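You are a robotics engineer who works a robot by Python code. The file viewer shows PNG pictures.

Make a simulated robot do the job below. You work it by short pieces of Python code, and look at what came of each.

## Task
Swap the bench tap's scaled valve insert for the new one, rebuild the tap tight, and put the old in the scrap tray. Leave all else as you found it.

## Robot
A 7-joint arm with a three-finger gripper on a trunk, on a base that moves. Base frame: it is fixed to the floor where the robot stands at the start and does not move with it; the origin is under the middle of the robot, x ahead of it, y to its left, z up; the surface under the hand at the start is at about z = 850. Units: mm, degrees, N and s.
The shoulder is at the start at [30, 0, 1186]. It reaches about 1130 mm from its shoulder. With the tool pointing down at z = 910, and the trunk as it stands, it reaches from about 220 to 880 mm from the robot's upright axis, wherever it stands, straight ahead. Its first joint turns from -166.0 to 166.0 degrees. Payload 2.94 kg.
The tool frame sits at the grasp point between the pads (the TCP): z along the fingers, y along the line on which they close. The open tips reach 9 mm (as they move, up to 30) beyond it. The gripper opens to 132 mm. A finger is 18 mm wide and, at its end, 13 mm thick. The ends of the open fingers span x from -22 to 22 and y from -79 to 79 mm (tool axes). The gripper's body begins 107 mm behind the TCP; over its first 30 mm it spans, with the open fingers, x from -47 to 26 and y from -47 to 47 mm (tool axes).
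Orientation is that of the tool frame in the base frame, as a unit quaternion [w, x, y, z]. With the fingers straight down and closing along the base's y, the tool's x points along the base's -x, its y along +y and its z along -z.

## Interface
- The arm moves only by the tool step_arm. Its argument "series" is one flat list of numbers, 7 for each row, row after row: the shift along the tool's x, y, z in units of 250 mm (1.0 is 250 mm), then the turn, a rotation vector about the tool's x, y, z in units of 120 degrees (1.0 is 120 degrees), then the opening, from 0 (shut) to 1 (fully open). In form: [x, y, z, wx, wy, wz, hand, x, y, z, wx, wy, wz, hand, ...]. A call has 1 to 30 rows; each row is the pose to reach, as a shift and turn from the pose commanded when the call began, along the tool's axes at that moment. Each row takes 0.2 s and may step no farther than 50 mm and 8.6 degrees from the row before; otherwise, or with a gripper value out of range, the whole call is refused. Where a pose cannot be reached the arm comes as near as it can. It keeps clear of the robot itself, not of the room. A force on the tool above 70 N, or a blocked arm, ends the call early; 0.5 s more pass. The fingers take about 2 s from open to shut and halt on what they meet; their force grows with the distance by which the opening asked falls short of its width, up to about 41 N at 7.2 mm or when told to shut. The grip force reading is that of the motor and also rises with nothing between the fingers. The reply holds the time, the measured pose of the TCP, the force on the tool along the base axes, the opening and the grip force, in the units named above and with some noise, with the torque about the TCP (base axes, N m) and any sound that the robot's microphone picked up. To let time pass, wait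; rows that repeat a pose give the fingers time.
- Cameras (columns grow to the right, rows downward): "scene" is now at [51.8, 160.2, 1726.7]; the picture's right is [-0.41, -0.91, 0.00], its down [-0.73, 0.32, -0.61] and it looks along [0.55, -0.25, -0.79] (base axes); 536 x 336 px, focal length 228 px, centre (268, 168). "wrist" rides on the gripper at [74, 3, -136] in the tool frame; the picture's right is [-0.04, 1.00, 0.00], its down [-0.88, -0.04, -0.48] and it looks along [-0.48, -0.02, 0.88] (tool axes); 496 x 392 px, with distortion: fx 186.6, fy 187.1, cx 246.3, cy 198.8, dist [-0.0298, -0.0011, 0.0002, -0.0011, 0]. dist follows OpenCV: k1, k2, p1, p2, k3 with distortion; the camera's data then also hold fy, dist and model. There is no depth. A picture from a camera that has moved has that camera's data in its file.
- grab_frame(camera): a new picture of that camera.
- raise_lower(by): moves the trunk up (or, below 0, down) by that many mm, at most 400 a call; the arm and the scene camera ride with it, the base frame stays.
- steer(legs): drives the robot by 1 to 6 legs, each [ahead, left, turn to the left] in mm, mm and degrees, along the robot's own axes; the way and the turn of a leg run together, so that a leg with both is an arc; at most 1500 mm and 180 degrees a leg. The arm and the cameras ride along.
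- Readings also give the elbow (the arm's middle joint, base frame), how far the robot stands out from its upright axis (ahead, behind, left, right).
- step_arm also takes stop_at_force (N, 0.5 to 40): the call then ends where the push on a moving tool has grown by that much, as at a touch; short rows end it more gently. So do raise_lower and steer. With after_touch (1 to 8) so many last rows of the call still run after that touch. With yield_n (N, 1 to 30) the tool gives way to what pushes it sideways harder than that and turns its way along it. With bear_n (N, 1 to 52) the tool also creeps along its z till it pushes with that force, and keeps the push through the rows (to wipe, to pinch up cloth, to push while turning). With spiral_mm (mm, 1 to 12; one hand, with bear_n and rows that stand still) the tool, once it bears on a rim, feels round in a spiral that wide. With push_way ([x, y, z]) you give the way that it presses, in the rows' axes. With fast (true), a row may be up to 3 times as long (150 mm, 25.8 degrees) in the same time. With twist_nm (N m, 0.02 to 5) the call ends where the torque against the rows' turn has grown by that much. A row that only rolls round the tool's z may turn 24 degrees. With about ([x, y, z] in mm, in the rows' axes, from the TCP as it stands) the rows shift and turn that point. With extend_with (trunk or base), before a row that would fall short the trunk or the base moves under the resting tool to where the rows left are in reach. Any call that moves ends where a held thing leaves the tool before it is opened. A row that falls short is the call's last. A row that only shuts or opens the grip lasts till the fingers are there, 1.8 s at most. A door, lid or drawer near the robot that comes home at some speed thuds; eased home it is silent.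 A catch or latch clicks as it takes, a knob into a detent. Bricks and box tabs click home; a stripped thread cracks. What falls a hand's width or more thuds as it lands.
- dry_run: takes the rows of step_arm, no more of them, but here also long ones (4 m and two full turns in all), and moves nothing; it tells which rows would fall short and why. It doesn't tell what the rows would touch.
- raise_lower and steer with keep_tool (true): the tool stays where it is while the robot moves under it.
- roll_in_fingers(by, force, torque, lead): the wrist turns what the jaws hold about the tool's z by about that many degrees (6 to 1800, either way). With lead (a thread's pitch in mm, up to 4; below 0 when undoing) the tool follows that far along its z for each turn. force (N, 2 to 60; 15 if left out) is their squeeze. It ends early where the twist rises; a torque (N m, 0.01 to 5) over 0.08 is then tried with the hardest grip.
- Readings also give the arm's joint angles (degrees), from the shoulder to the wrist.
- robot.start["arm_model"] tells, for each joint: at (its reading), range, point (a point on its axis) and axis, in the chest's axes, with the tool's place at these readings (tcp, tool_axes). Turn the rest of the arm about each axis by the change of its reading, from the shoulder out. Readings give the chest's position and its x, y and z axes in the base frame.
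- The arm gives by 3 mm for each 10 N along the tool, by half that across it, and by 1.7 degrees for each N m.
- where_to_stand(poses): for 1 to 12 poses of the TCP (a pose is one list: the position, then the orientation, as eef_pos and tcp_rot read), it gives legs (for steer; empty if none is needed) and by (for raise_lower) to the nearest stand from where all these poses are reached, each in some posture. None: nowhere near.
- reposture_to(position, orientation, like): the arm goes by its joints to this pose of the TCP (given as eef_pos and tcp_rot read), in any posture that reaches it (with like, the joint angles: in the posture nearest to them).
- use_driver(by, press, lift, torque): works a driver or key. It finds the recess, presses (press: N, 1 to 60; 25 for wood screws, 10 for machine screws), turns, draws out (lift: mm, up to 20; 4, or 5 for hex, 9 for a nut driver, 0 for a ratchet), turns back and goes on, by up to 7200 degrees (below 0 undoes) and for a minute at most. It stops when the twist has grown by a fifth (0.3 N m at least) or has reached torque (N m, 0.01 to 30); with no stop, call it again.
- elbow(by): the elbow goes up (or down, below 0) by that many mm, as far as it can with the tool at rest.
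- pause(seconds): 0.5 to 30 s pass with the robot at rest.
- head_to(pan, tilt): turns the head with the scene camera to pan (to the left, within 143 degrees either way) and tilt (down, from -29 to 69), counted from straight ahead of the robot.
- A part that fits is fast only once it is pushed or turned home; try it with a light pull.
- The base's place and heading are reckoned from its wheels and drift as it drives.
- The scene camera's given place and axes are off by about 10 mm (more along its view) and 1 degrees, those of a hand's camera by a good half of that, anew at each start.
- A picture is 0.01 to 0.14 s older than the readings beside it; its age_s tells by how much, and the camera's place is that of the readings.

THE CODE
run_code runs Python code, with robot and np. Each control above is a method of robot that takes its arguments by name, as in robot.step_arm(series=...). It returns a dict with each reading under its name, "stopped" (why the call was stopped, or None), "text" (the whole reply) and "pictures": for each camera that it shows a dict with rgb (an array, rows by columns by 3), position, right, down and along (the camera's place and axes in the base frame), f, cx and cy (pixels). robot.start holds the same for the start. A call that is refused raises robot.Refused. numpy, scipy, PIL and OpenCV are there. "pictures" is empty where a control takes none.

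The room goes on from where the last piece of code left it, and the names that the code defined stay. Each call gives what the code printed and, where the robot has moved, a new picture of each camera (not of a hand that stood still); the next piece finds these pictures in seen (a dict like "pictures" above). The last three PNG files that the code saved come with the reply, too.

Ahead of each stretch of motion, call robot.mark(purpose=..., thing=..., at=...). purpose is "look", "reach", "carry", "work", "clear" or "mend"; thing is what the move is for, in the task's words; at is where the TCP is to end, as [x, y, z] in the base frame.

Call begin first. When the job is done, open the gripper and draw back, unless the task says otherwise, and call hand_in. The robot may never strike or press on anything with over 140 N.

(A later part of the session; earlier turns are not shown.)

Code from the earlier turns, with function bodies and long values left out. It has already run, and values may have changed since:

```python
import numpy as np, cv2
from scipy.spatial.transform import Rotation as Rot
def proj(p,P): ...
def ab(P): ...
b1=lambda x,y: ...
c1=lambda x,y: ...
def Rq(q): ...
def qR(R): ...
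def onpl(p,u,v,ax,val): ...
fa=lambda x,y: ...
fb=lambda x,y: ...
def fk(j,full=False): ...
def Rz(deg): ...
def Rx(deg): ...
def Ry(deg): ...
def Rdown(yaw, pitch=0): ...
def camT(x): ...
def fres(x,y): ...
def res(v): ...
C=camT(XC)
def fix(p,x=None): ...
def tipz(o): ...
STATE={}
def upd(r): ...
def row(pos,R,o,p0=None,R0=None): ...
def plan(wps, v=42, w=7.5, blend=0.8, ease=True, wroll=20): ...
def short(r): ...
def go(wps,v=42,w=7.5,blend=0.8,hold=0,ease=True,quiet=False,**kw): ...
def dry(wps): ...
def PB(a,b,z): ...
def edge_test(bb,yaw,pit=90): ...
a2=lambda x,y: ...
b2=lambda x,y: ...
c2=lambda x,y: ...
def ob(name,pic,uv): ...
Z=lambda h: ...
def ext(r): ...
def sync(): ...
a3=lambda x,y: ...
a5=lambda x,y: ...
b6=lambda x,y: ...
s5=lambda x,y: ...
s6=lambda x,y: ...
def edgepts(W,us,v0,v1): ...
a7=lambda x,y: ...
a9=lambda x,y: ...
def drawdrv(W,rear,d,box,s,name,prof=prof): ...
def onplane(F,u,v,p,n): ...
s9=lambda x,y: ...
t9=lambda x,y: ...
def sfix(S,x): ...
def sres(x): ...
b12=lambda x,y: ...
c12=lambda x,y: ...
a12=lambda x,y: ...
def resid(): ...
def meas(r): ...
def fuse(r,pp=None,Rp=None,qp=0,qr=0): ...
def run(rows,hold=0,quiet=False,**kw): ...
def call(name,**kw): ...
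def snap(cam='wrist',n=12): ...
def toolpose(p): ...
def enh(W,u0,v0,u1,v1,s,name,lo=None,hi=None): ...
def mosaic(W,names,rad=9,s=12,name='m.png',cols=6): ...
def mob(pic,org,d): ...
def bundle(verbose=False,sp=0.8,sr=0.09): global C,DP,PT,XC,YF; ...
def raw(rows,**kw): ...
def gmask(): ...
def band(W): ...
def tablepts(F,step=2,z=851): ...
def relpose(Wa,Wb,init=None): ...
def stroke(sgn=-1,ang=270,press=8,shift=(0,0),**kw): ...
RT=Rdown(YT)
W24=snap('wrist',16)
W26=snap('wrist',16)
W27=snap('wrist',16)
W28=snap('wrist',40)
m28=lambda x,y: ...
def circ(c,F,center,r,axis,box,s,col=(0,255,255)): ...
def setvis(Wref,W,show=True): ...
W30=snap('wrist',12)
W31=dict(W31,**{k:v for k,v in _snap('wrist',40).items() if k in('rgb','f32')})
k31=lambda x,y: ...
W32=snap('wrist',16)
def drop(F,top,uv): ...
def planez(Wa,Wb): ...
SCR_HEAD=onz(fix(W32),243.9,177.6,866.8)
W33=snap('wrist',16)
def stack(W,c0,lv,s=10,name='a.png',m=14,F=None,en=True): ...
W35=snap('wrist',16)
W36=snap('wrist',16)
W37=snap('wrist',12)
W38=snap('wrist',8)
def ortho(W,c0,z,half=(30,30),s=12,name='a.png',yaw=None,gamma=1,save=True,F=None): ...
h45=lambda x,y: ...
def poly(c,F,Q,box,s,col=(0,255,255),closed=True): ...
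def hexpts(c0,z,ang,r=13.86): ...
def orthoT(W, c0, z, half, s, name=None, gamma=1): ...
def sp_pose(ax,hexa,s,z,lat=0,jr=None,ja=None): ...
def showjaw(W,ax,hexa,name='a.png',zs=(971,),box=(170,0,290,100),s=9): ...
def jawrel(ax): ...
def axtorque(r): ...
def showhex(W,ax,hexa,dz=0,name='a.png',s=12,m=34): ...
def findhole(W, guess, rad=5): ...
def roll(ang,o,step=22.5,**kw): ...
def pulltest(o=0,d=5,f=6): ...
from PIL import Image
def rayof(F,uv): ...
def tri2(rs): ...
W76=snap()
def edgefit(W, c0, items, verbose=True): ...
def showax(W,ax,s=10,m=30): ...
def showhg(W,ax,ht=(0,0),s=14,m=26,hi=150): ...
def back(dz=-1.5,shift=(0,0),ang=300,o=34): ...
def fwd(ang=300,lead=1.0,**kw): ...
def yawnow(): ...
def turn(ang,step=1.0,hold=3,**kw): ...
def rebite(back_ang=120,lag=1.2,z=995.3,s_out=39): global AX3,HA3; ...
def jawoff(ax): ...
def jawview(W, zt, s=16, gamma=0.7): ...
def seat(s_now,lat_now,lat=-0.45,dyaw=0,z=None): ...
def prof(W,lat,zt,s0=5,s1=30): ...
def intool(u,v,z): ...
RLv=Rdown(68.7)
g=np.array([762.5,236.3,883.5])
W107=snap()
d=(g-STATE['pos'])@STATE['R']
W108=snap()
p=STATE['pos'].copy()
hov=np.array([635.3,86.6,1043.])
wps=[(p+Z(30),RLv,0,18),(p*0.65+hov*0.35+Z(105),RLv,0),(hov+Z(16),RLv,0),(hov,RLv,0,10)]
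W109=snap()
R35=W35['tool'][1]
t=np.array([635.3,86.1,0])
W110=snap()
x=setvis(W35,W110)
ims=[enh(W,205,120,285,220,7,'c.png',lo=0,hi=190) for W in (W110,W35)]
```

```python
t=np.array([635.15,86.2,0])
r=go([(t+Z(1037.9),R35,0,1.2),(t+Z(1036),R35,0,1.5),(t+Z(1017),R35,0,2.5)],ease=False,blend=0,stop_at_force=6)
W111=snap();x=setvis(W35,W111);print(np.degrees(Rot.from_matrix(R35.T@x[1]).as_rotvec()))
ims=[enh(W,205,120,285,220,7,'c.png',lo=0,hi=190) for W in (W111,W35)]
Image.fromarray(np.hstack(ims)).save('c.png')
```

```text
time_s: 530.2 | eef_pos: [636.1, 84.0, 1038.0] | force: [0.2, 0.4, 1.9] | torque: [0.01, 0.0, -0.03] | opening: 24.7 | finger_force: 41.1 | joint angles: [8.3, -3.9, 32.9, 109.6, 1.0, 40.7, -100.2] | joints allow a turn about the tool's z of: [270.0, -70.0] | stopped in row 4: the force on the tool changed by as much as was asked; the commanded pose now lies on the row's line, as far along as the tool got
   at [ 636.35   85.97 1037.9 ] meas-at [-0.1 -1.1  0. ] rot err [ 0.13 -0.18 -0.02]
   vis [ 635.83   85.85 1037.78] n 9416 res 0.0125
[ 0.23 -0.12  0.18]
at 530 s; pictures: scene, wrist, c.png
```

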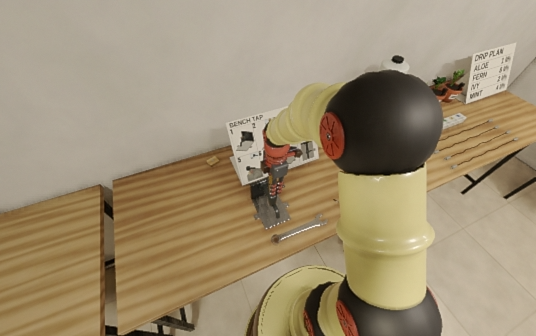

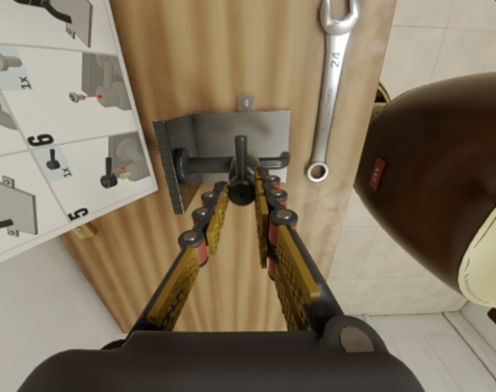

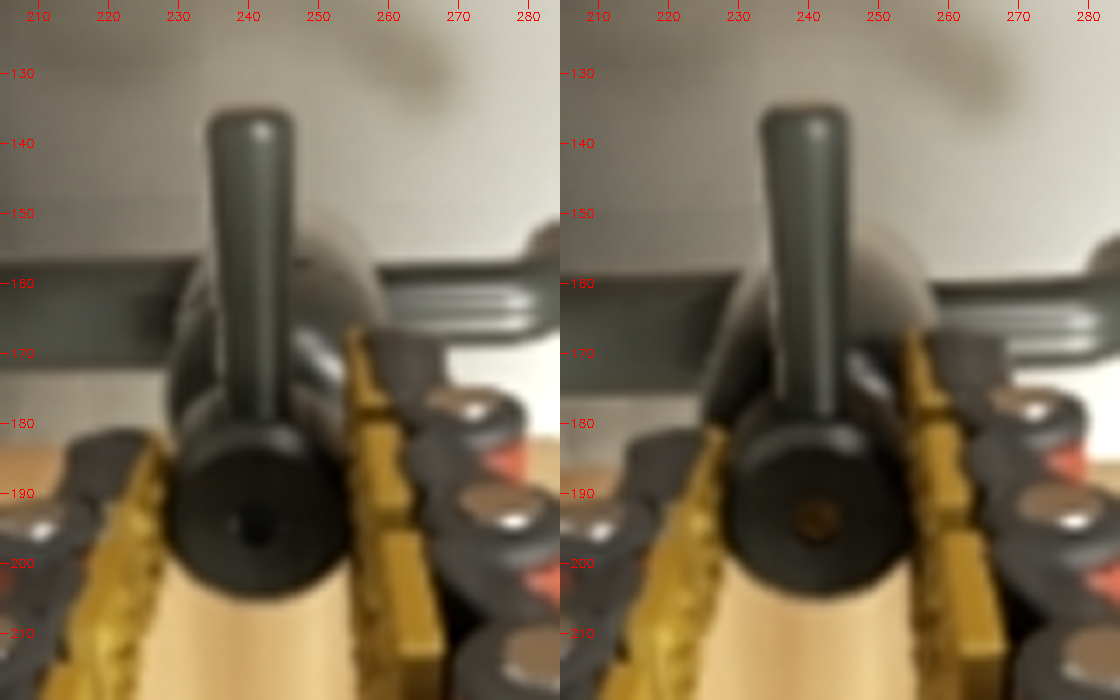

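```python
d=np.array([-0.6,0.3,0])@STATE['R']
r=raw([[d[0],d[1],0,0,0,0,0]]*2,bear_n=10,spiral_mm=2)
W112=snap();x=setvis(W35,W112);print(np.degrees(Rot.from_matrix(R35.T@x[1]).as_rotvec()))
ims=[enh(W,205,120,285,220,7,'c.png',lo=0,hi=190) for W in (W112,W35)]
Image.fromarray(np.hstack(ims)).save('c.png')
```

```text
time_s: 535.0 | eef_pos: [636.3, 86.3, 1021.6] | force: [-0.8, 1.1, 1.5] | mean force: [0.29, -0.35, 5.79] | torque: [0.0, 0.0, 0.01] | opening: 24.7 | finger_force: 40.7 | joint angles: [7.6, -2.5, 33.8, 109.3, -0.2, 39.2, -98.4] | joints allow a turn about the tool's z of: [270.0, -70.0] | the tool went since the first touch: [0.4, 2.2, -16.6] | stopped in row 2: it sank and bears again, or is held from two sides; the commanded pose is now the measured one
   at [ 636.1   86.4 1021.2] yaw 69.0 lean [-0.12 -0.19]
   vis [ 636.23   87.54 1021.19] n 9272 res 0.0112
[-0.58  0.45  0.28]
at 535 s; pictures: scene, wrist, c.png
```

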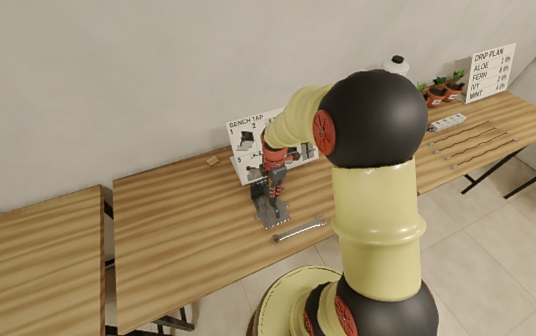

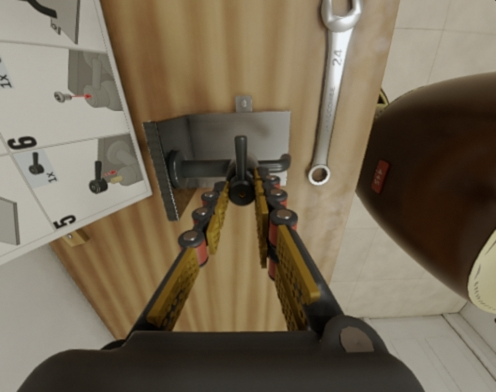

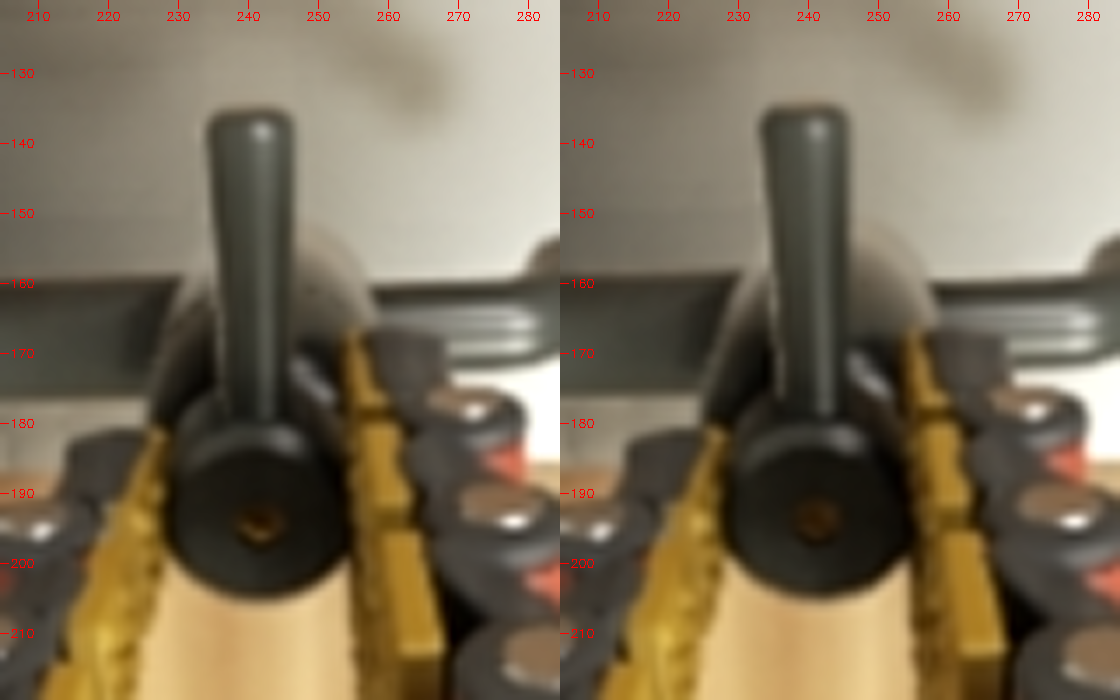

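```python
robot.mark(purpose='work',thing='lever',at=[636.2,87.5,1020.3])
r=raw([[0,0,k*1.3,0,0,0,0] for k in range(1,5)]+[[0,0,5.2,0,0,0,0]])
W113=snap();x=relpose(W35,W113);print(x[0],np.degrees(Rot.from_matrix(R35.T@x[1]).as_rotvec()))
ims=[enh(W,222,170,262,212,14,'c.png',lo=0,hi=90) for W in (W113,W112,W35)]
Image.fromarray(np.hstack(ims)).save('c.png')
```

```text
time_s: 536.0 | eef_pos: [636.3, 86.3, 1021.6] | force: [-2.8, 1.4, 14.3] | torque: [0.04, 0.11, 0.01] | opening: 24.7 | finger_force: 40.7 | joint angles: [7.6, -2.3, 33.8, 109.1, -0.3, 39.2, -98.4] | joints allow a turn about the tool's z of: [270.0, -70.0]
   at [ 636.1   86.4 1021.1] yaw 69.0 lean [-0.12 -0.2 ]
[ 636.07   87.64 1021.16] [-0.46  0.48  0.25]
at 536 s; pictures: scene, wrist, c.png
```

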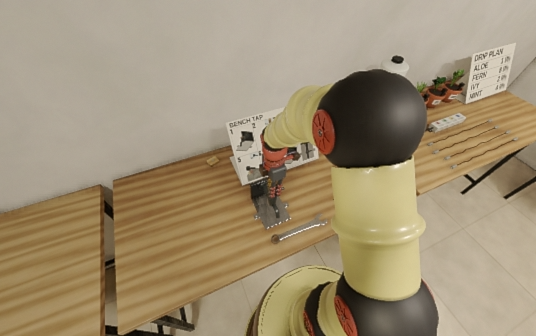

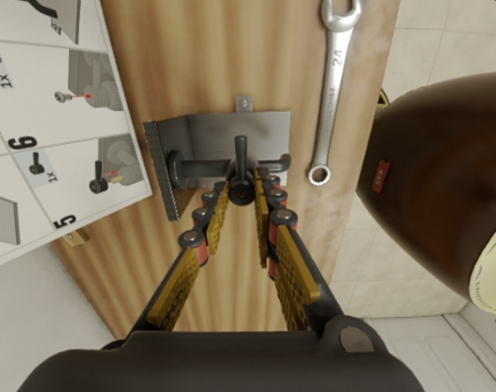

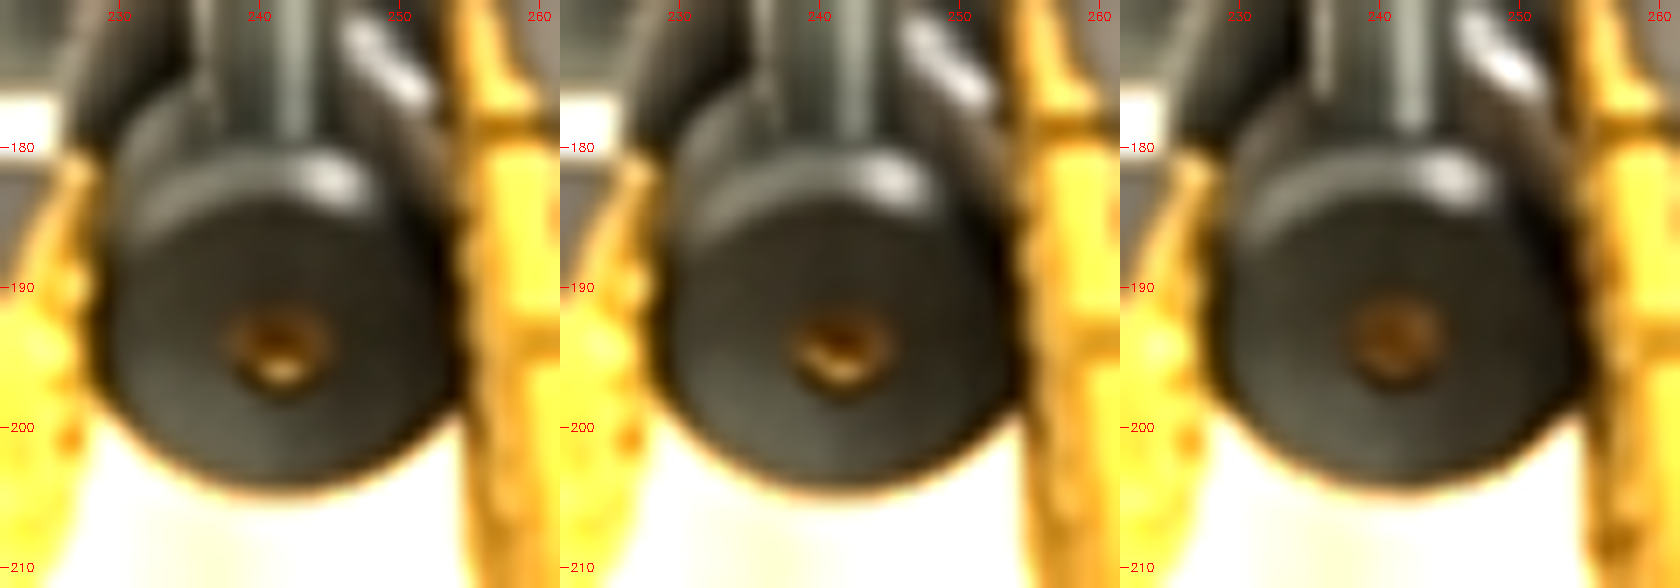

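```python
robot.mark(purpose='clear',thing='lever',at=[636.2,87.5,1050])
r=raw([[0,0,-4.6,0,0,0,0],[0,0,-4.8,0,0,0,34]])
W114=snap();x=setvis(W35,W114)
print(SCR_HEAD,ab(SCR_HEAD),[(k,globals()[k]['tool'][0].round(1),round(np.degrees(np.arctan2(-globals()[k]['tool'][1][1,0],-globals()[k]['tool'][1][0,0])),1)) for k in ['W%d'%i for i in range(22,33)] if k in globals()])
p=STATE['pos'].copy();hov=np.array([1034.2,95.6,918.])
robot.mark(purpose='reach',thing='lever screw',at=[1034.2,95.6,892])
wps=[(p+Z(26),RLv,34,14),(PB(600,450,1050),Rdown(25),28),(PB(690,500,1020),RT,24),(PB(860,495,960),RT,21),(hov+Z(14),RT,21),(hov,RT,21,10)]
r=go(wps,w=8.3,hold=2)
W115=snap();x=setvis(W32,W115)
```

```text
time_s: 537.0 | eef_pos: [636.4, 86.6, 1021.1] | force: [0.0, -0.1, 0.1] | torque: [0.02, -0.01, -0.02] | opening: 34.0 | finger_force: 0.4 | joint angles: [7.5, -2.6, 33.9, 109.4, -0.3, 39.2, -98.3] | joints allow a turn about the tool's z of: [270.0, -70.0]
   at [ 636.2   86.7 1020.7] yaw 69.0 lean [-0.22 -0.23]
   vis [ 636.49   87.72 1020.47] n 9262 res 0.0109
[1034.41   96.49  866.8 ] [914.48 492.99 866.8 ] [('W22', array([ 297.8, -174.7,  867. ]), np.float64(5.1)), ('W23', array([ 632.5,   89.6, 1065.5]), np.float64(-20.9)), ('W24', array([ 635. ,   84.8, 1035.9]), np.float64(-21.3)), ('W25', array([ 635.6,   85.4, 1034.1]), np.float64(-21.4)), ('W26', array([ 635.5,   85.4, 1034.1]), np.float64(-21.4)), ('W27', array([ 635.8,   86.3, 1040.8]), np.float64(118.8)), ('W28', array([1035.8,   94.4,  921.6]), np.float64(-21.2)), ('W29', array([1032.8,   95. ,  899.3]), np.float64(-21.2)), ('W30', array([1034.9,   94.8,  898. ]), np.float64(-21.2)), ('W31', array([1034.2,   93.8,  891.5]), np.float64(-21.7)), ('W32', array([1034.4,   95.1,  922.4]), np.float64(-21.2))]
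time_s: 541.9 | eef_pos: [1035.6, 96.7, 919.7] | force: [0.0, 0.1, 0.0] | mean force: [-0.01, -0.17, -0.31] | torque: [0.03, 0.02, 0.03] | opening: 21.5 | finger_force: 0.1 | joint angles: [-7.1, 56.9, 14.2, 46.2, 0.3, 62.1, 5.8] | joints allow a turn about the tool's z of: [160.0, -170.0]
   at [1035.38   96.93  919.66] meas-at [0. 0. 0.] rot err [-0.22 -0.18 -0.32]
   vis [1035.33   96.79  919.47] n 19320 res 0.0099
at 542 s; pictures: scene, wrist
```

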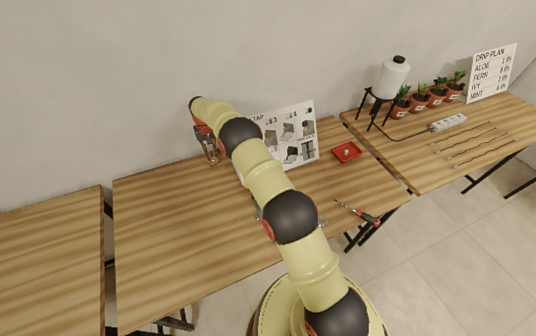

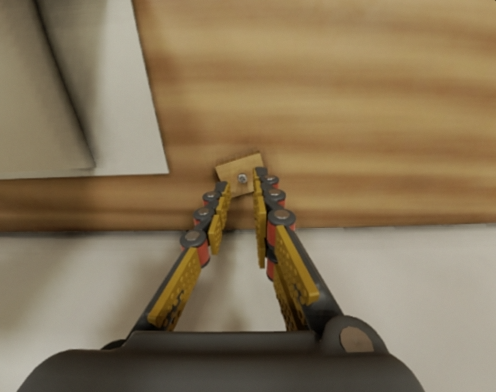

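```python
ims=[enh(W,218,158,268,208,9,'c.png',lo=0,hi=200) for W in (W115,W32,W31,W30)]
ims2=[enh(W,218,158,268,208,9,'c.png',lo=0,hi=200) for W in (W28,W27,W26,W24)]
Image.fromarray(np.vstack([np.hstack(ims),np.hstack(ims2)])).save('c.png')
print(proj(fix(W115),SCR_HEAD),proj(fix(W32),SCR_HEAD))
print([ (o,tipz(o)) for o in (0,8,11,16,18,21)])
```

```text
[241.65 178.16] [243.89 177.59]
[(0, np.float64(25.660208332929663)), (8, np.float64(27.092028409907165)), (11, np.float64(27.545395137423547)), (16, np.float64(28.204173912774884)), (18, np.float64(28.43459118097521)), (21, np.float64(28.745492345479782))]
at 542 s; pictures: c.png
```

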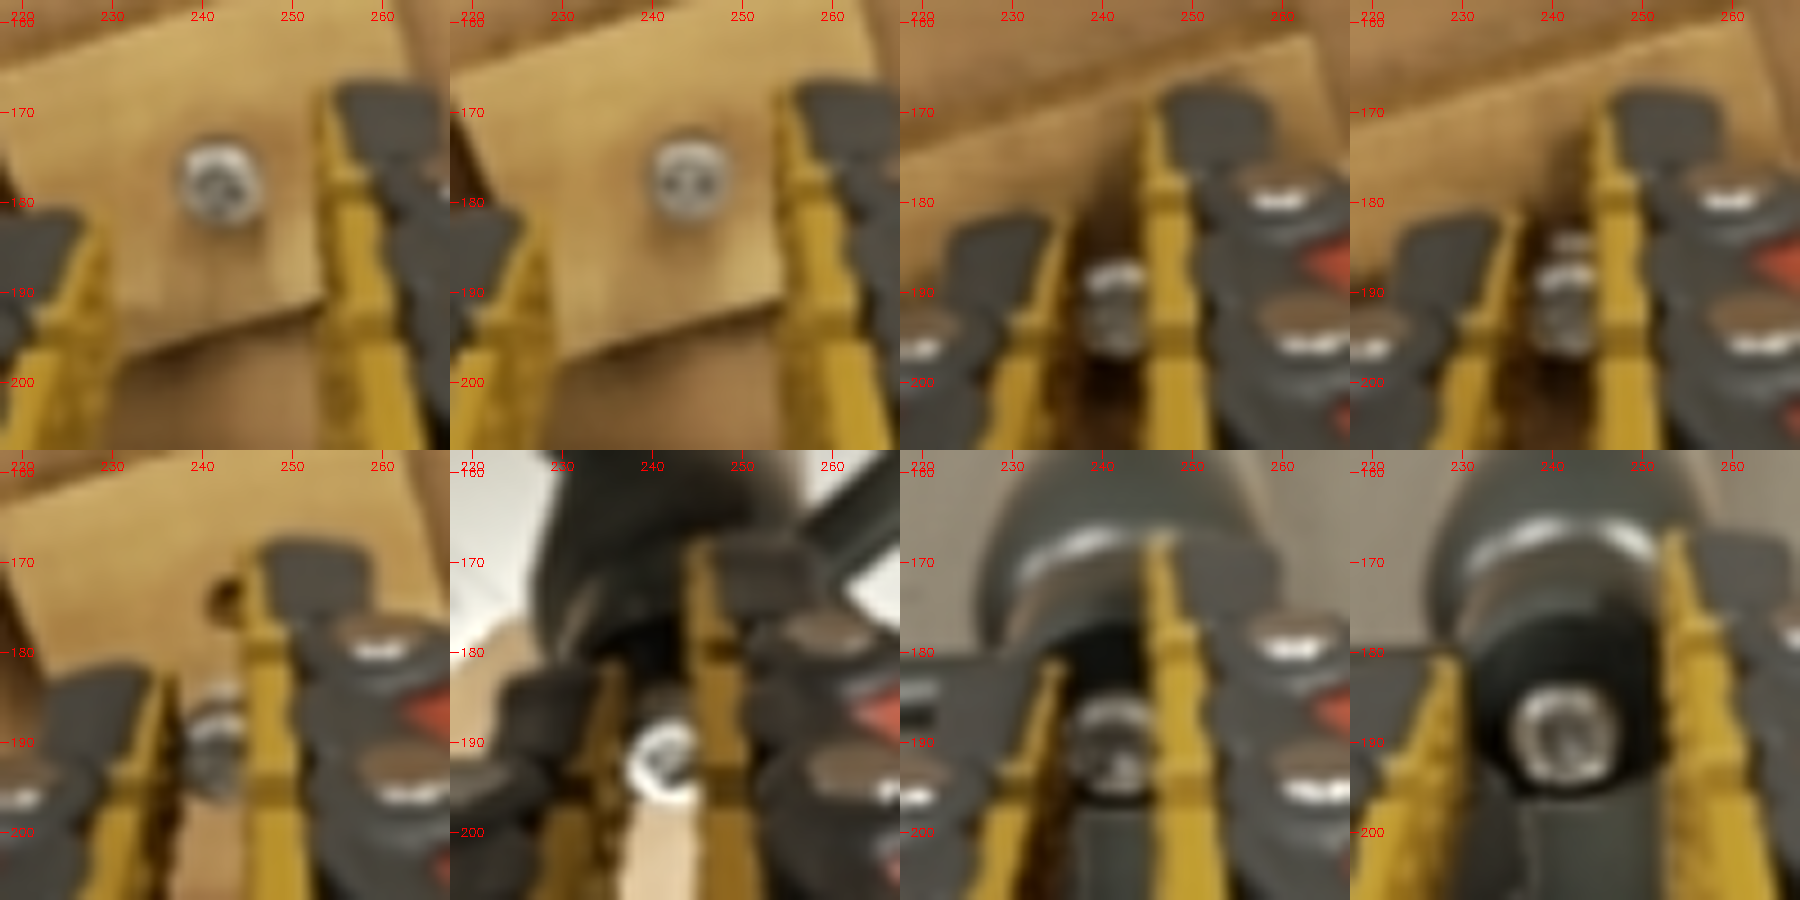

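```python
g=np.array([1033.9,95.7,0])
r=go([(g+Z(904),RT,17,6),(g+Z(897),RT,17,3),(g+Z(890.5),RT,17,1)],ease=False,blend=0,stop_at_force=2.5)
W116=snap();x=setvis(W115,W116);x2=relpose(W31,W116);print(x2[0],x2[3])
ims=[enh(W,218,165,268,215,14,'c.png',lo=0,hi=200) for W in (W116,W31)]
Image.fromarray(np.hstack(ims)).save('c.png')
print(proj(fix(W116),SCR_HEAD),[proj(C,np.array([0,0.9,z])) for z in (24,25,26)])
```

```text
time_s: 545.0 | eef_pos: [1033.7, 96.4, 893.4] | force: [-0.2, -1.4, 0.1] | torque: [-0.01, 0.03, -0.02] | opening: 17.7 | finger_force: 0.1 | joint angles: [-7.1, 58.8, 14.6, 45.5, 0.2, 60.6, 6.2] | joints allow a turn about the tool's z of: [160.0, -170.0] | stopped in row 12: the force on the tool changed by as much as was asked; the commanded pose now lies on the row's line, as far along as the tool got
   at [1033.93   95.94  893.12] meas-at [-0.4  0.6 -0. ] rot err [ 0.01  0.01 -0.03]
   vis [1033.85   96.15  892.79] n 17167 res 0.0082
[1033.84   96.19  892.78] 0.009822285547230991
[242.06 189.91] [array([242.44, 190.47]), array([242.47, 190.01]), array([242.5 , 189.55])]
at 545 s; pictures: scene, wrist, c.png
```

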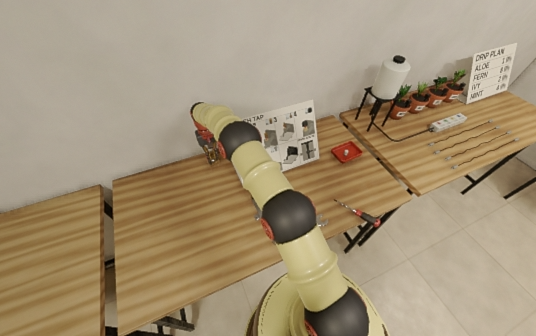

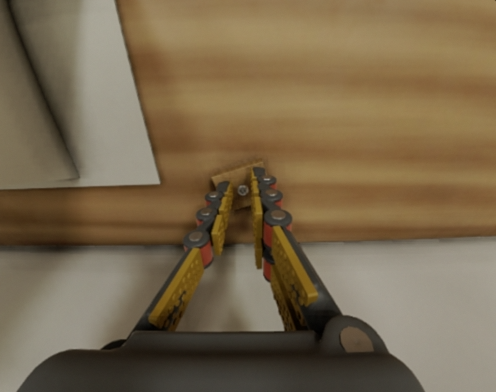

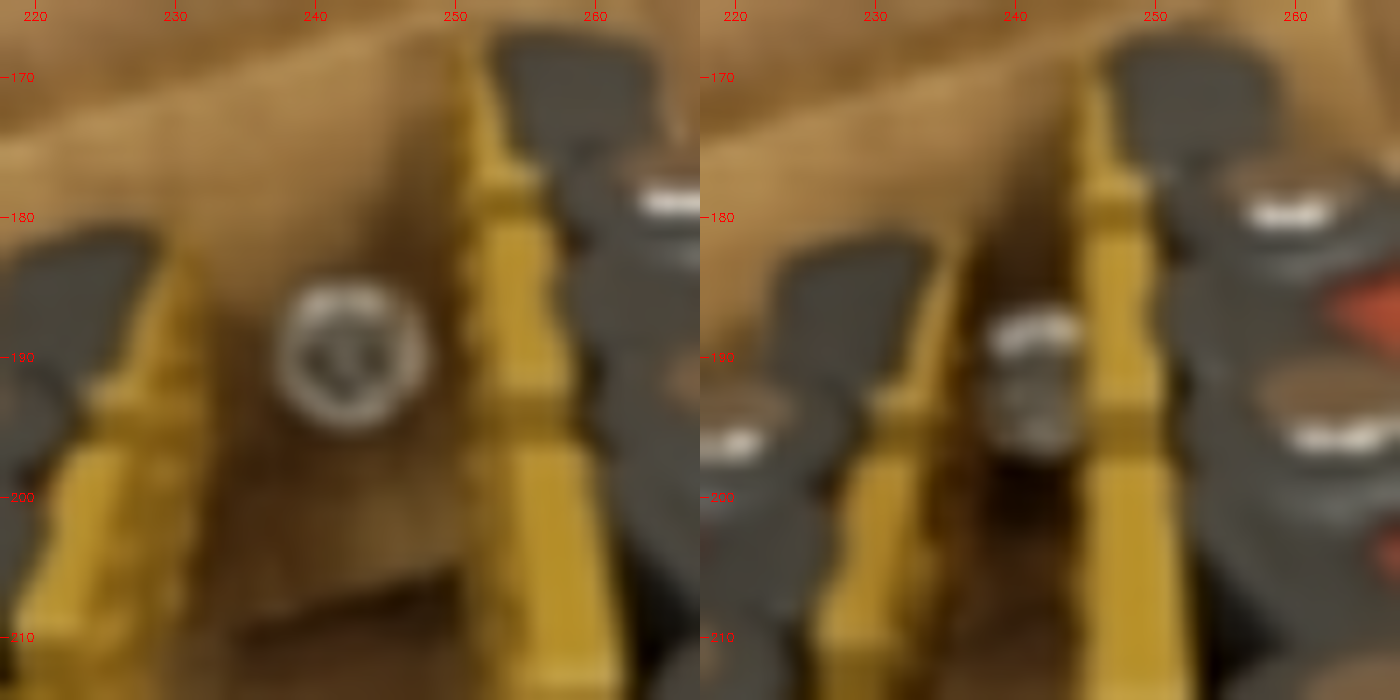

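```python
r=raw([[0,0,0,0,0,0,12.5],[0,0,0.8,0,0,0,6.5],[0,0,0.8,0,0,0,6.5],[0,0,0.8,0,0,0,6.5],[0,0,0.8,0,0,0,6.5]])
W117=snap();x=setvis(W116,W117)
print(r['opening'],r['finger_force'])
if 7.5<r['opening']<12:
    robot.mark(purpose='carry',thing='lever screw',at=[635,85.5,1040])
    p=STATE['pos'].copy()
    r=go([(p+Z(6),RT,6.5,2.5),(p+Z(20),RT,6.5,5)],ease=False,blend=0)
W118=snap()
ims=[enh(W,218,165,268,215,12,'c.png',lo=0,hi=200) for W in (W117,W118,W28)]
Image.fromarray(np.hstack(ims)).save('c.png')
```

```text
time_s: 546.9 | eef_pos: [1033.2, 96.1, 891.8] | force: [-0.1, 1.4, 2.3] | mean force: [0.41, 0.47, 2.23] | torque: [0.01, 0.01, 0.03] | opening: 8.3 | finger_force: 27.1 | joint angles: [-6.9, 58.8, 14.6, 45.5, 0.4, 60.6, 5.9] | joints allow a turn about the tool's z of: [160.0, -170.0]
   at [1032.5   96.2  892. ] yaw -21.2 lean [-0.06  0.21]
   vis [1033.42   95.5   892.72] n 20834 res 0.0049
8.3 27.1
time_s: 548.3 | eef_pos: [1033.0, 96.0, 911.8] | force: [0.4, -0.7, 0.1] | torque: [0.01, -0.01, -0.02] | opening: 8.3 | finger_force: 27.3 | joint angles: [-7.1, 57.2, 14.5, 46.3, 0.1, 61.6, 6.5] | joints allow a turn about the tool's z of: [160.0, -180.0]
   at [1033.28   95.75  912.49] meas-at [-0.4  0.7 -0.7] rot err [-0.01  0.01  0.08]
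at 548 s; pictures: scene, wrist, c.png
```

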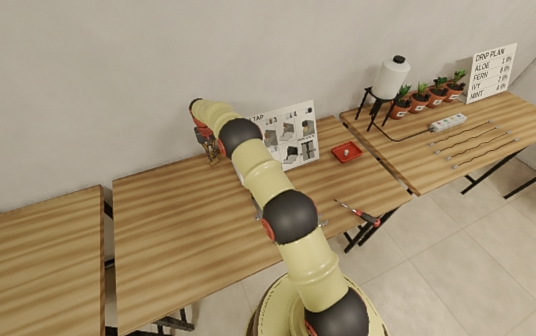

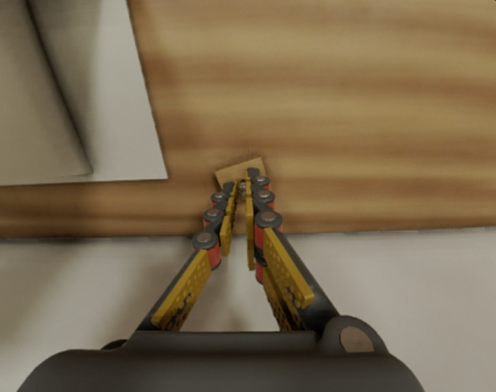

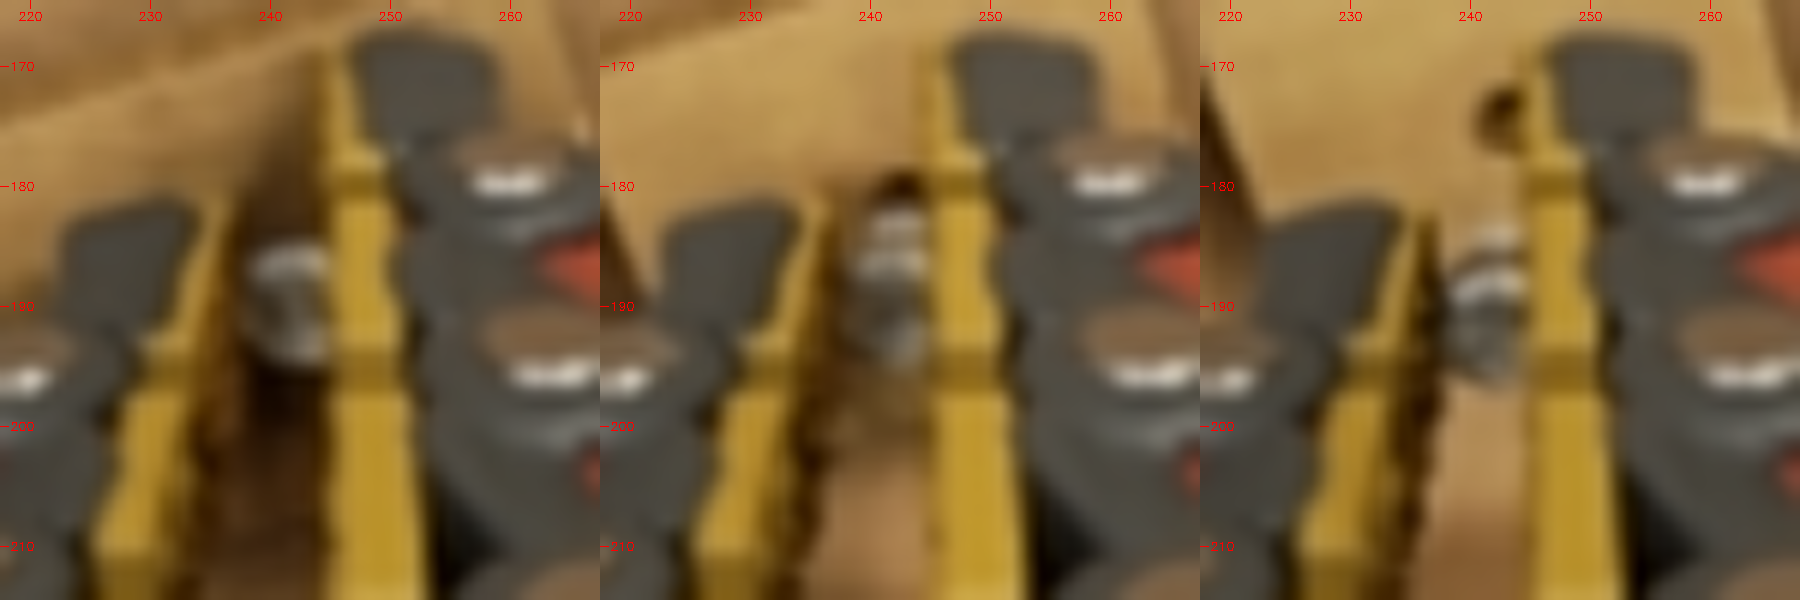

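```python
print([proj(C,np.array([3,0.9,z])) for z in (35.5,38.5)])
p=STATE['pos'].copy();hov=np.array([635.6,86.3,1064.]);R119=Rdown(119)
robot.mark(purpose='carry',thing='lever screw',at=[635.6,86.3,1042])
wps=[(PB(880,497,960),RT,6.5,30),(PB(720,505,1040),Rdown(0),6.5),(PB(600,440,1085),Rdown(65),6.5),(hov+Z(14),R119,6.5),(hov,R119,6.5,10)]
r=go(wps,w=8.0,hold=2)
W119=snap();x=setvis(W27,W119);x2=relpose(W76,W119);print(x2[0],x2[3])
ims=[enh(W,215,150,270,210,11,'c.png',lo=0,hi=130) for W in (W119,W27,W118)]
Image.fromarray(np.hstack(ims)).save('c.png')
```

```text
[array([242.65, 182.57]), array([242.74, 181.38])]
time_s: 553.8 | eef_pos: [635.6, 88.2, 1063.2] | force: [-0.2, 0.2, 0.3] | mean force: [0.22, 0.08, -0.63] | torque: [-0.01, 0.0, 0.01] | opening: 8.3 | finger_force: 27.1 | joint angles: [7.5, -5.9, 31.9, 109.1, -0.3, 44.7, -148.0] | joints allow a turn about the tool's z of: [320.0, -20.0]
   at [ 634.6    88.45 1063.04] meas-at [-0.  0. -0.] rot err [-0.13  0.13  0.33]
   vis [ 635.92   88.45 1063.43] n 15979 res 0.0111
[ 635.89   88.28 1063.62] 0.029674988565832717
at 554 s; pictures: scene, wrist, c.png
```

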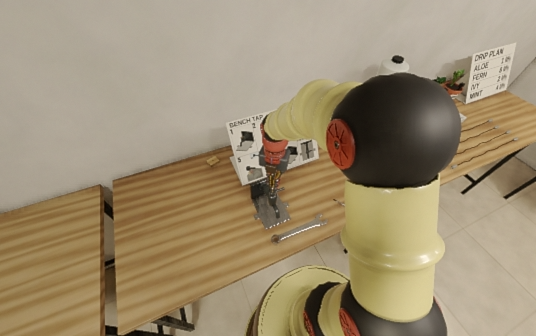

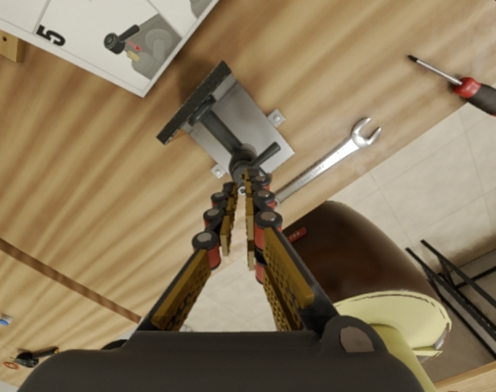

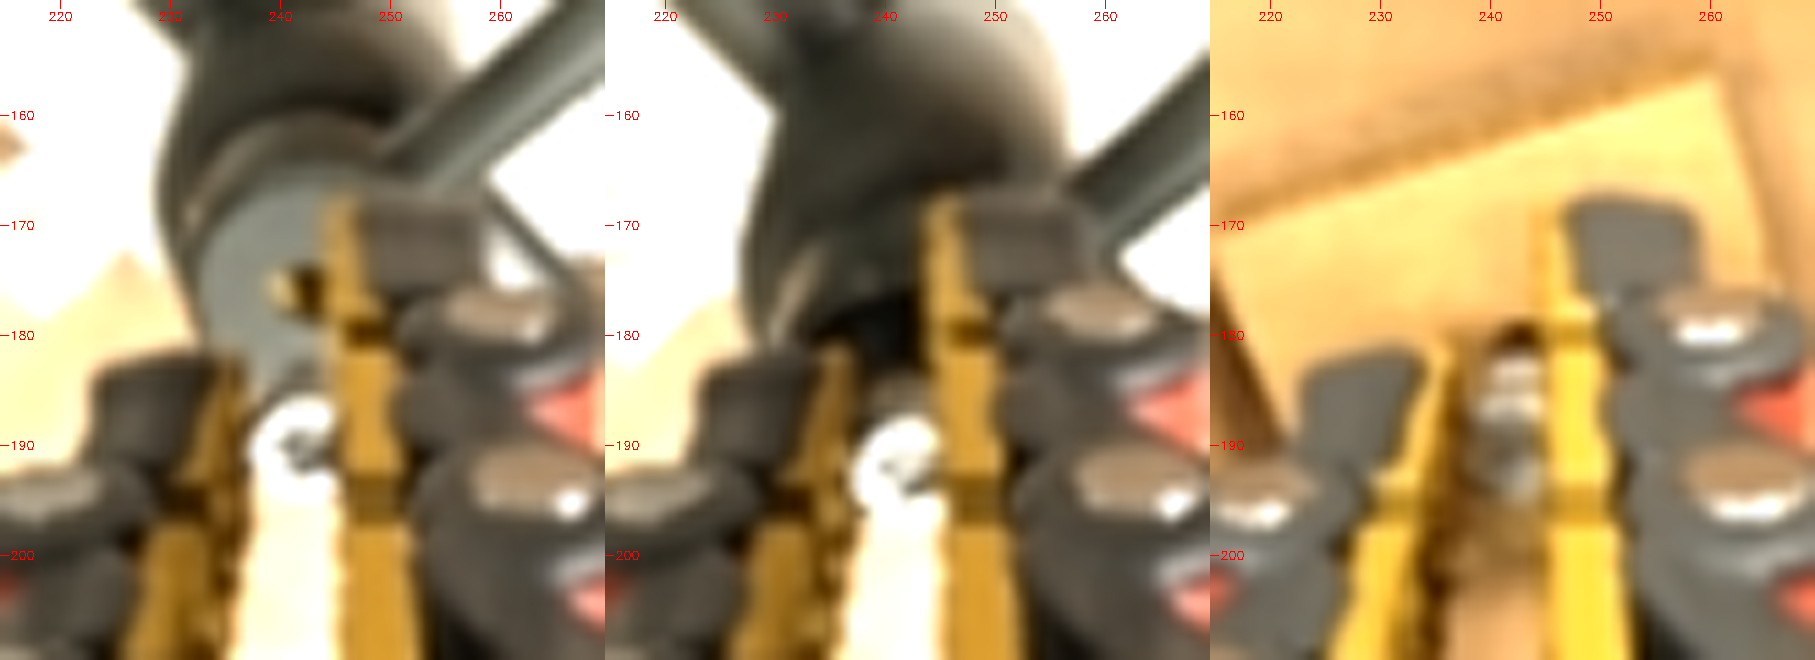

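```python
zt=STATE['pos'][2]-1007.0
h=intool(242.5,176.0,zt);H=STATE['pos']+STATE['R']@h;print(h,H)
F=fix(W119);box=(225,158,260,198);s=22;c=enh(W119,*box,s,'c.png',lo=0,hi=160).copy();c0=c.copy()
circ(c,F,H,3.3,[0,0,1],box,s);circ(c,F,H,11.7,[0,0,1],box,s);circ(c,F,H-Z(20),12.6,[0,0,1],box,s,(255,0,0))
circ(c,C,[0,0.9,38.5],3,[0,0,1],box,s,(0,255,0));circ(c,C,[0,0.9,25.5],5.6,[0,0,1],box,s,(0,255,0))
Image.fromarray(np.hstack([c0,c])).save('c.png')
print(W27['tool'][0]+W27['tool'][1]@[0,0.9,35])
```

```text
[ 1.78  0.07 56.43] [ 636.62   86.64 1007.01]
[ 634.9    86.02 1005.83]
at 554 s; pictures: c.png
```

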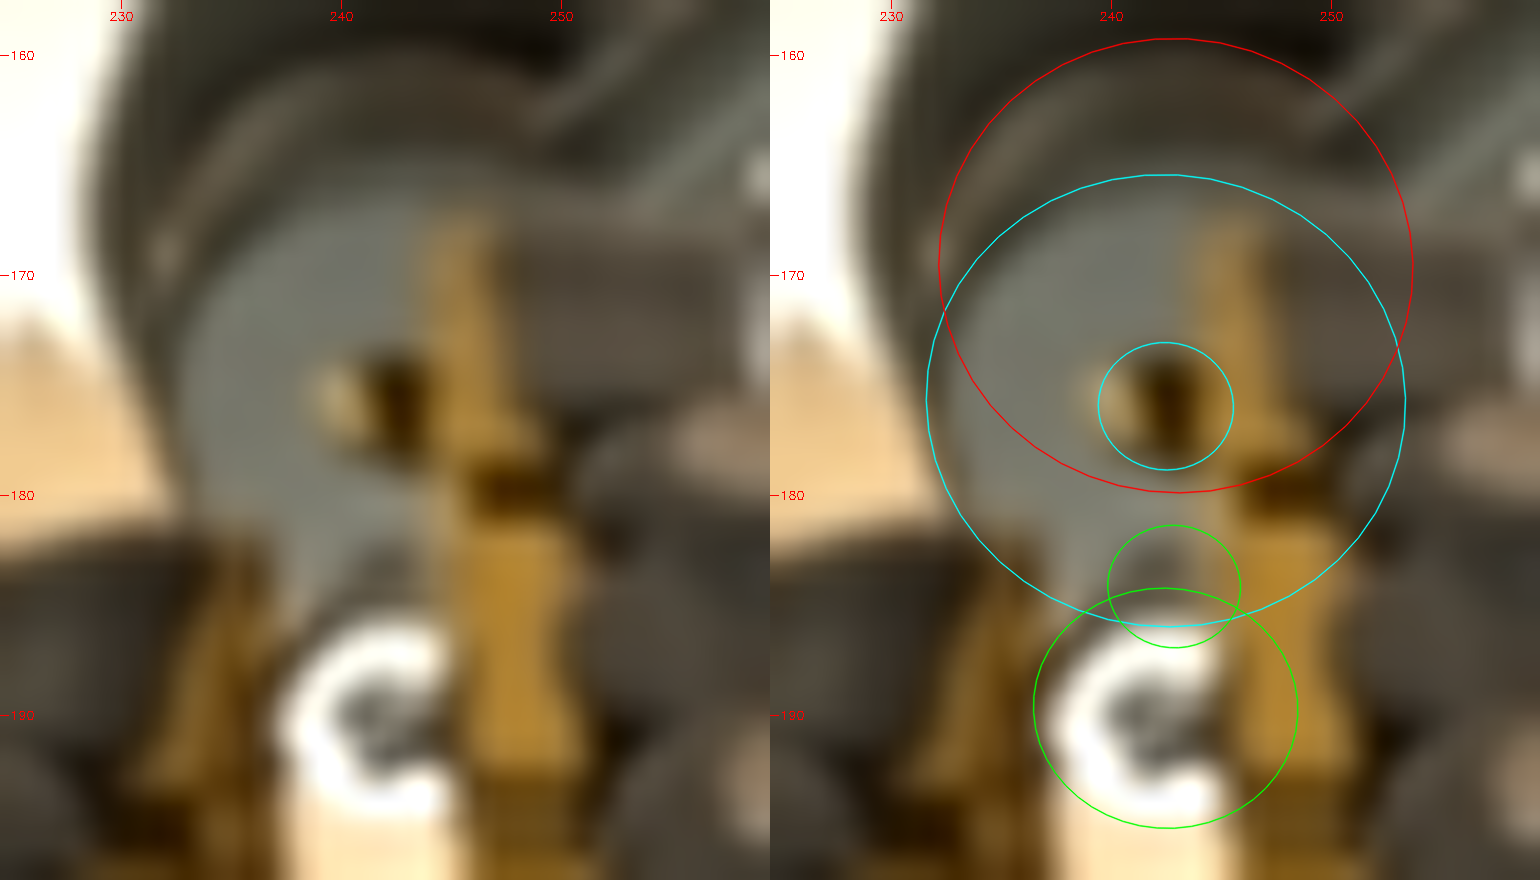

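```python
TIP=np.array([-0.4,0.7,38.5]);t=H-R119@TIP;print(t)
r=go([(t+Z(9),R119,6.5,4),(t+Z(3),R119,6.5,3)],ease=False,blend=0,hold=1)
W120=snap();x=setvis(W119,W120)
e=(H-STATE['pos'])@STATE['R']-TIP;print('err',e)
r=raw([[e[0],e[1],0.6,0,0,0,6.5]]+[[e[0],e[1],0.6+k*1.0,0,0,0,6.5] for k in range(1,9)],stop_at_force=2.5)
W121=snap();x=setvis(W119,W121);print((H-STATE['pos'])@STATE['R']-TIP)
ims=[enh(W,220,155,265,205,13,'c.png',lo=0,hi=130) for W in (W120,W121,W27)]
Image.fromarray(np.hstack(ims)).save('c.png')
```

```text
[ 637.43   86.63 1045.51]
time_s: 555.4 | eef_pos: [636.8, 84.7, 1048.3] | force: [-0.5, 0.2, -1.2] | torque: [0.01, 0.01, 0.0] | opening: 8.3 | finger_force: 27.6 | joint angles: [7.7, -4.9, 32.9, 108.9, 0.4, 42.8, -149.2] | joints allow a turn about the tool's z of: [320.0, -20.0]
   at [ 637.3    86.63 1048.49] meas-at [-0.4  0.  -0. ] rot err [ 0.09  0.01 -0.07]
   vis [ 637.99   86.84 1049.21] n 14634 res 0.0074
err [-0.01  0.76  3.7 ]
time_s: 557.9 | eef_pos: [636.1, 85.1, 1042.4] | force: [-0.2, -0.3, 3.0] | torque: [0.03, -0.01, 0.02] | opening: 0.4 | finger_force: 0.0 | joint angles: [7.8, -4.5, 33.3, 109.0, 0.2, 41.8, -149.2] | joints allow a turn about the tool's z of: [320.0, -20.0] | stopped in row 9: the force on the tool changed by as much as was asked; the commanded pose now lies on the row's line, as far along as the tool got
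   at [ 636.    86.1 1042.1] yaw 119.2 lean [0.33 0.07]
   vis [ 636.89   86.01 1042.27] n 14310 res 0.0079
[-0.25 -0.63 -3.24]
at 558 s; pictures: scene, wrist, c.png
```

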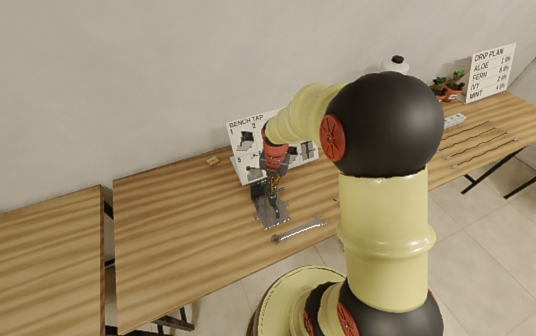

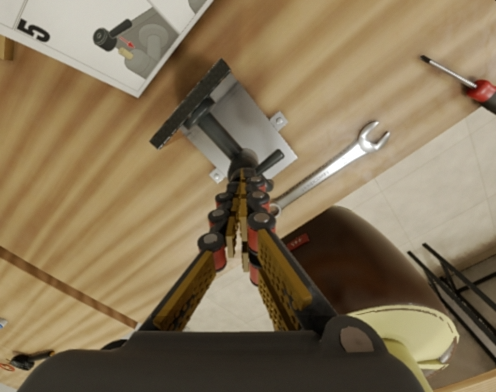

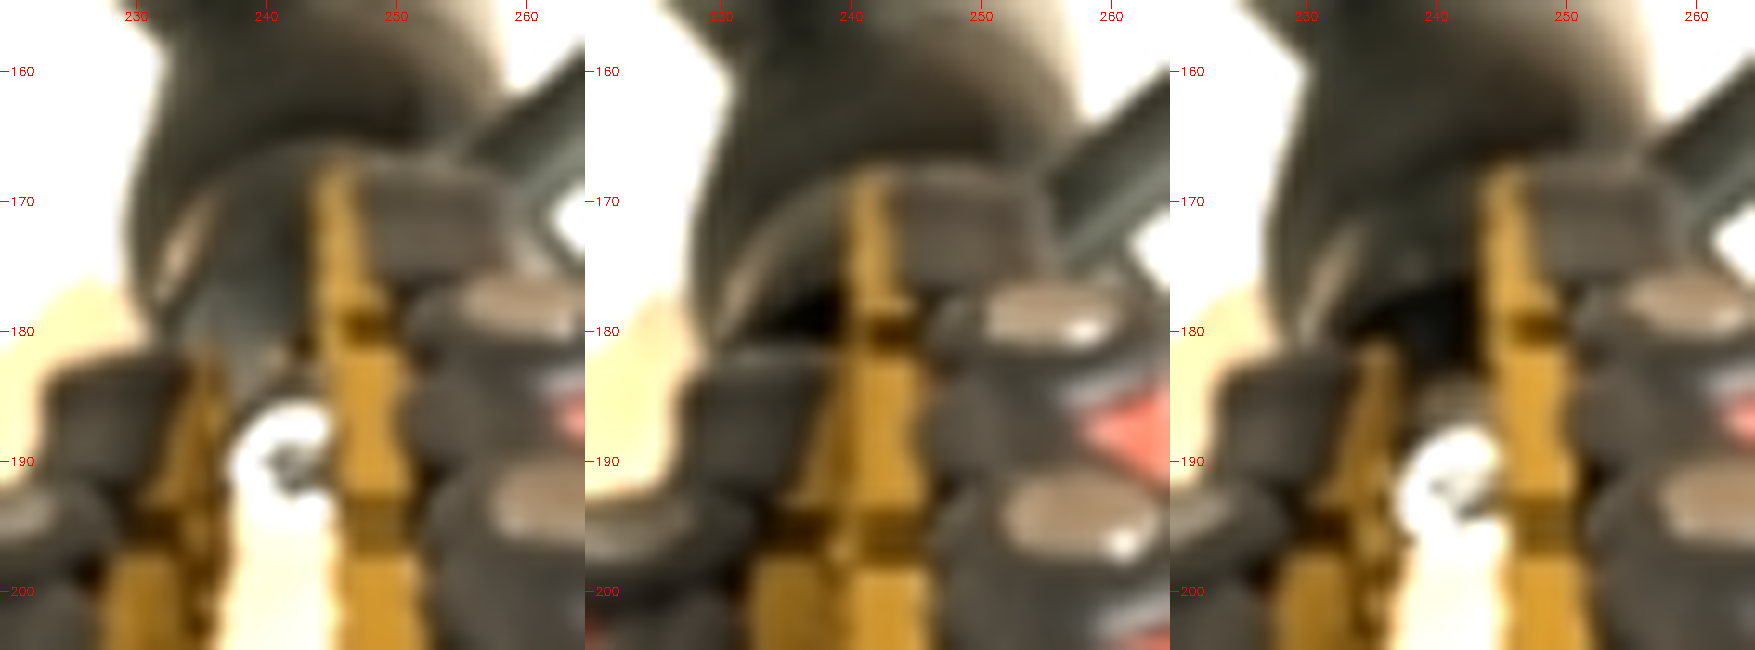

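```python
print(r['text'])
robot.mark(purpose='mend',thing='lever screw',at=[636.9,86,1048])
r=raw([[0,0,-2.5,0,0,0,0.4],[0,0,-6,0,0,0,0.4],[0,0,-7,0,0,0,20],[0,0,-7,0,0,0,20],[0,0,-7,0,0,0,20]])
W122=snap();x=setvis(W119,W122)
ims=[enh(W,220,155,265,205,16,'c.png',lo=0,hi=200) for W in (W122,W120)]
Image.fromarray(np.hstack(ims)).save('c.png')
```

```text
time_s: 557.9
eef_pos: [636.1, 85.1, 1042.4]
tcp_rot: [-0.001, 0.863, -0.506, 0.002]
force: [-0.2, -0.3, 3.0]
torque: [0.03, -0.01, 0.02]
opening: 0.4
finger_force: 0.0
joint angles: [7.8, -4.5, 33.3, 109.0, 0.2, 41.8, -149.2]
elbow: [363.3, 237.6, 1590.4]
joints allow a turn about the tool's z of: [320.0, -20.0]
trunk travel left (down, up): [-255.0, 285.0]
robot x, y, heading: [229.0, 314.9, -21.9]
stands out: [544.0, 292.0, 275.0, 270.0]
chest position: [229.0, 313.6, 1190.1]
chest axes: [[0.9268, -0.3756, -0.003], [0.3756, 0.9268, -0.0005], [0.003, -0.0006, 1.0]]
head pan, tilt: [-23.9, 52.4]
stopped in row 9: the force on the tool changed by as much as was asked; the commanded pose now lies on the row's line, as far along as the tool got
time_s: 559.3 | eef_pos: [634.6, 86.3, 1047.6] | force: [-0.1, -0.2, 0.1] | mean force: [-0.29, -0.03, -0.11] | torque: [-0.04, -0.01, 0.02] | opening: 20.5 | finger_force: 0.1 | joint angles: [7.8, -4.8, 32.9, 109.0, 0.0, 42.7, -149.1] | joints allow a turn about the tool's z of: [320.0, -20.0]
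   at [ 634.9   86.6 1047.8] yaw 119.2 lean [ 0.04 -0.  ]
   vis [ 636.73   86.01 1048.09] n 14517 res 0.0072
at 559 s; pictures: scene, wrist, c.png
```

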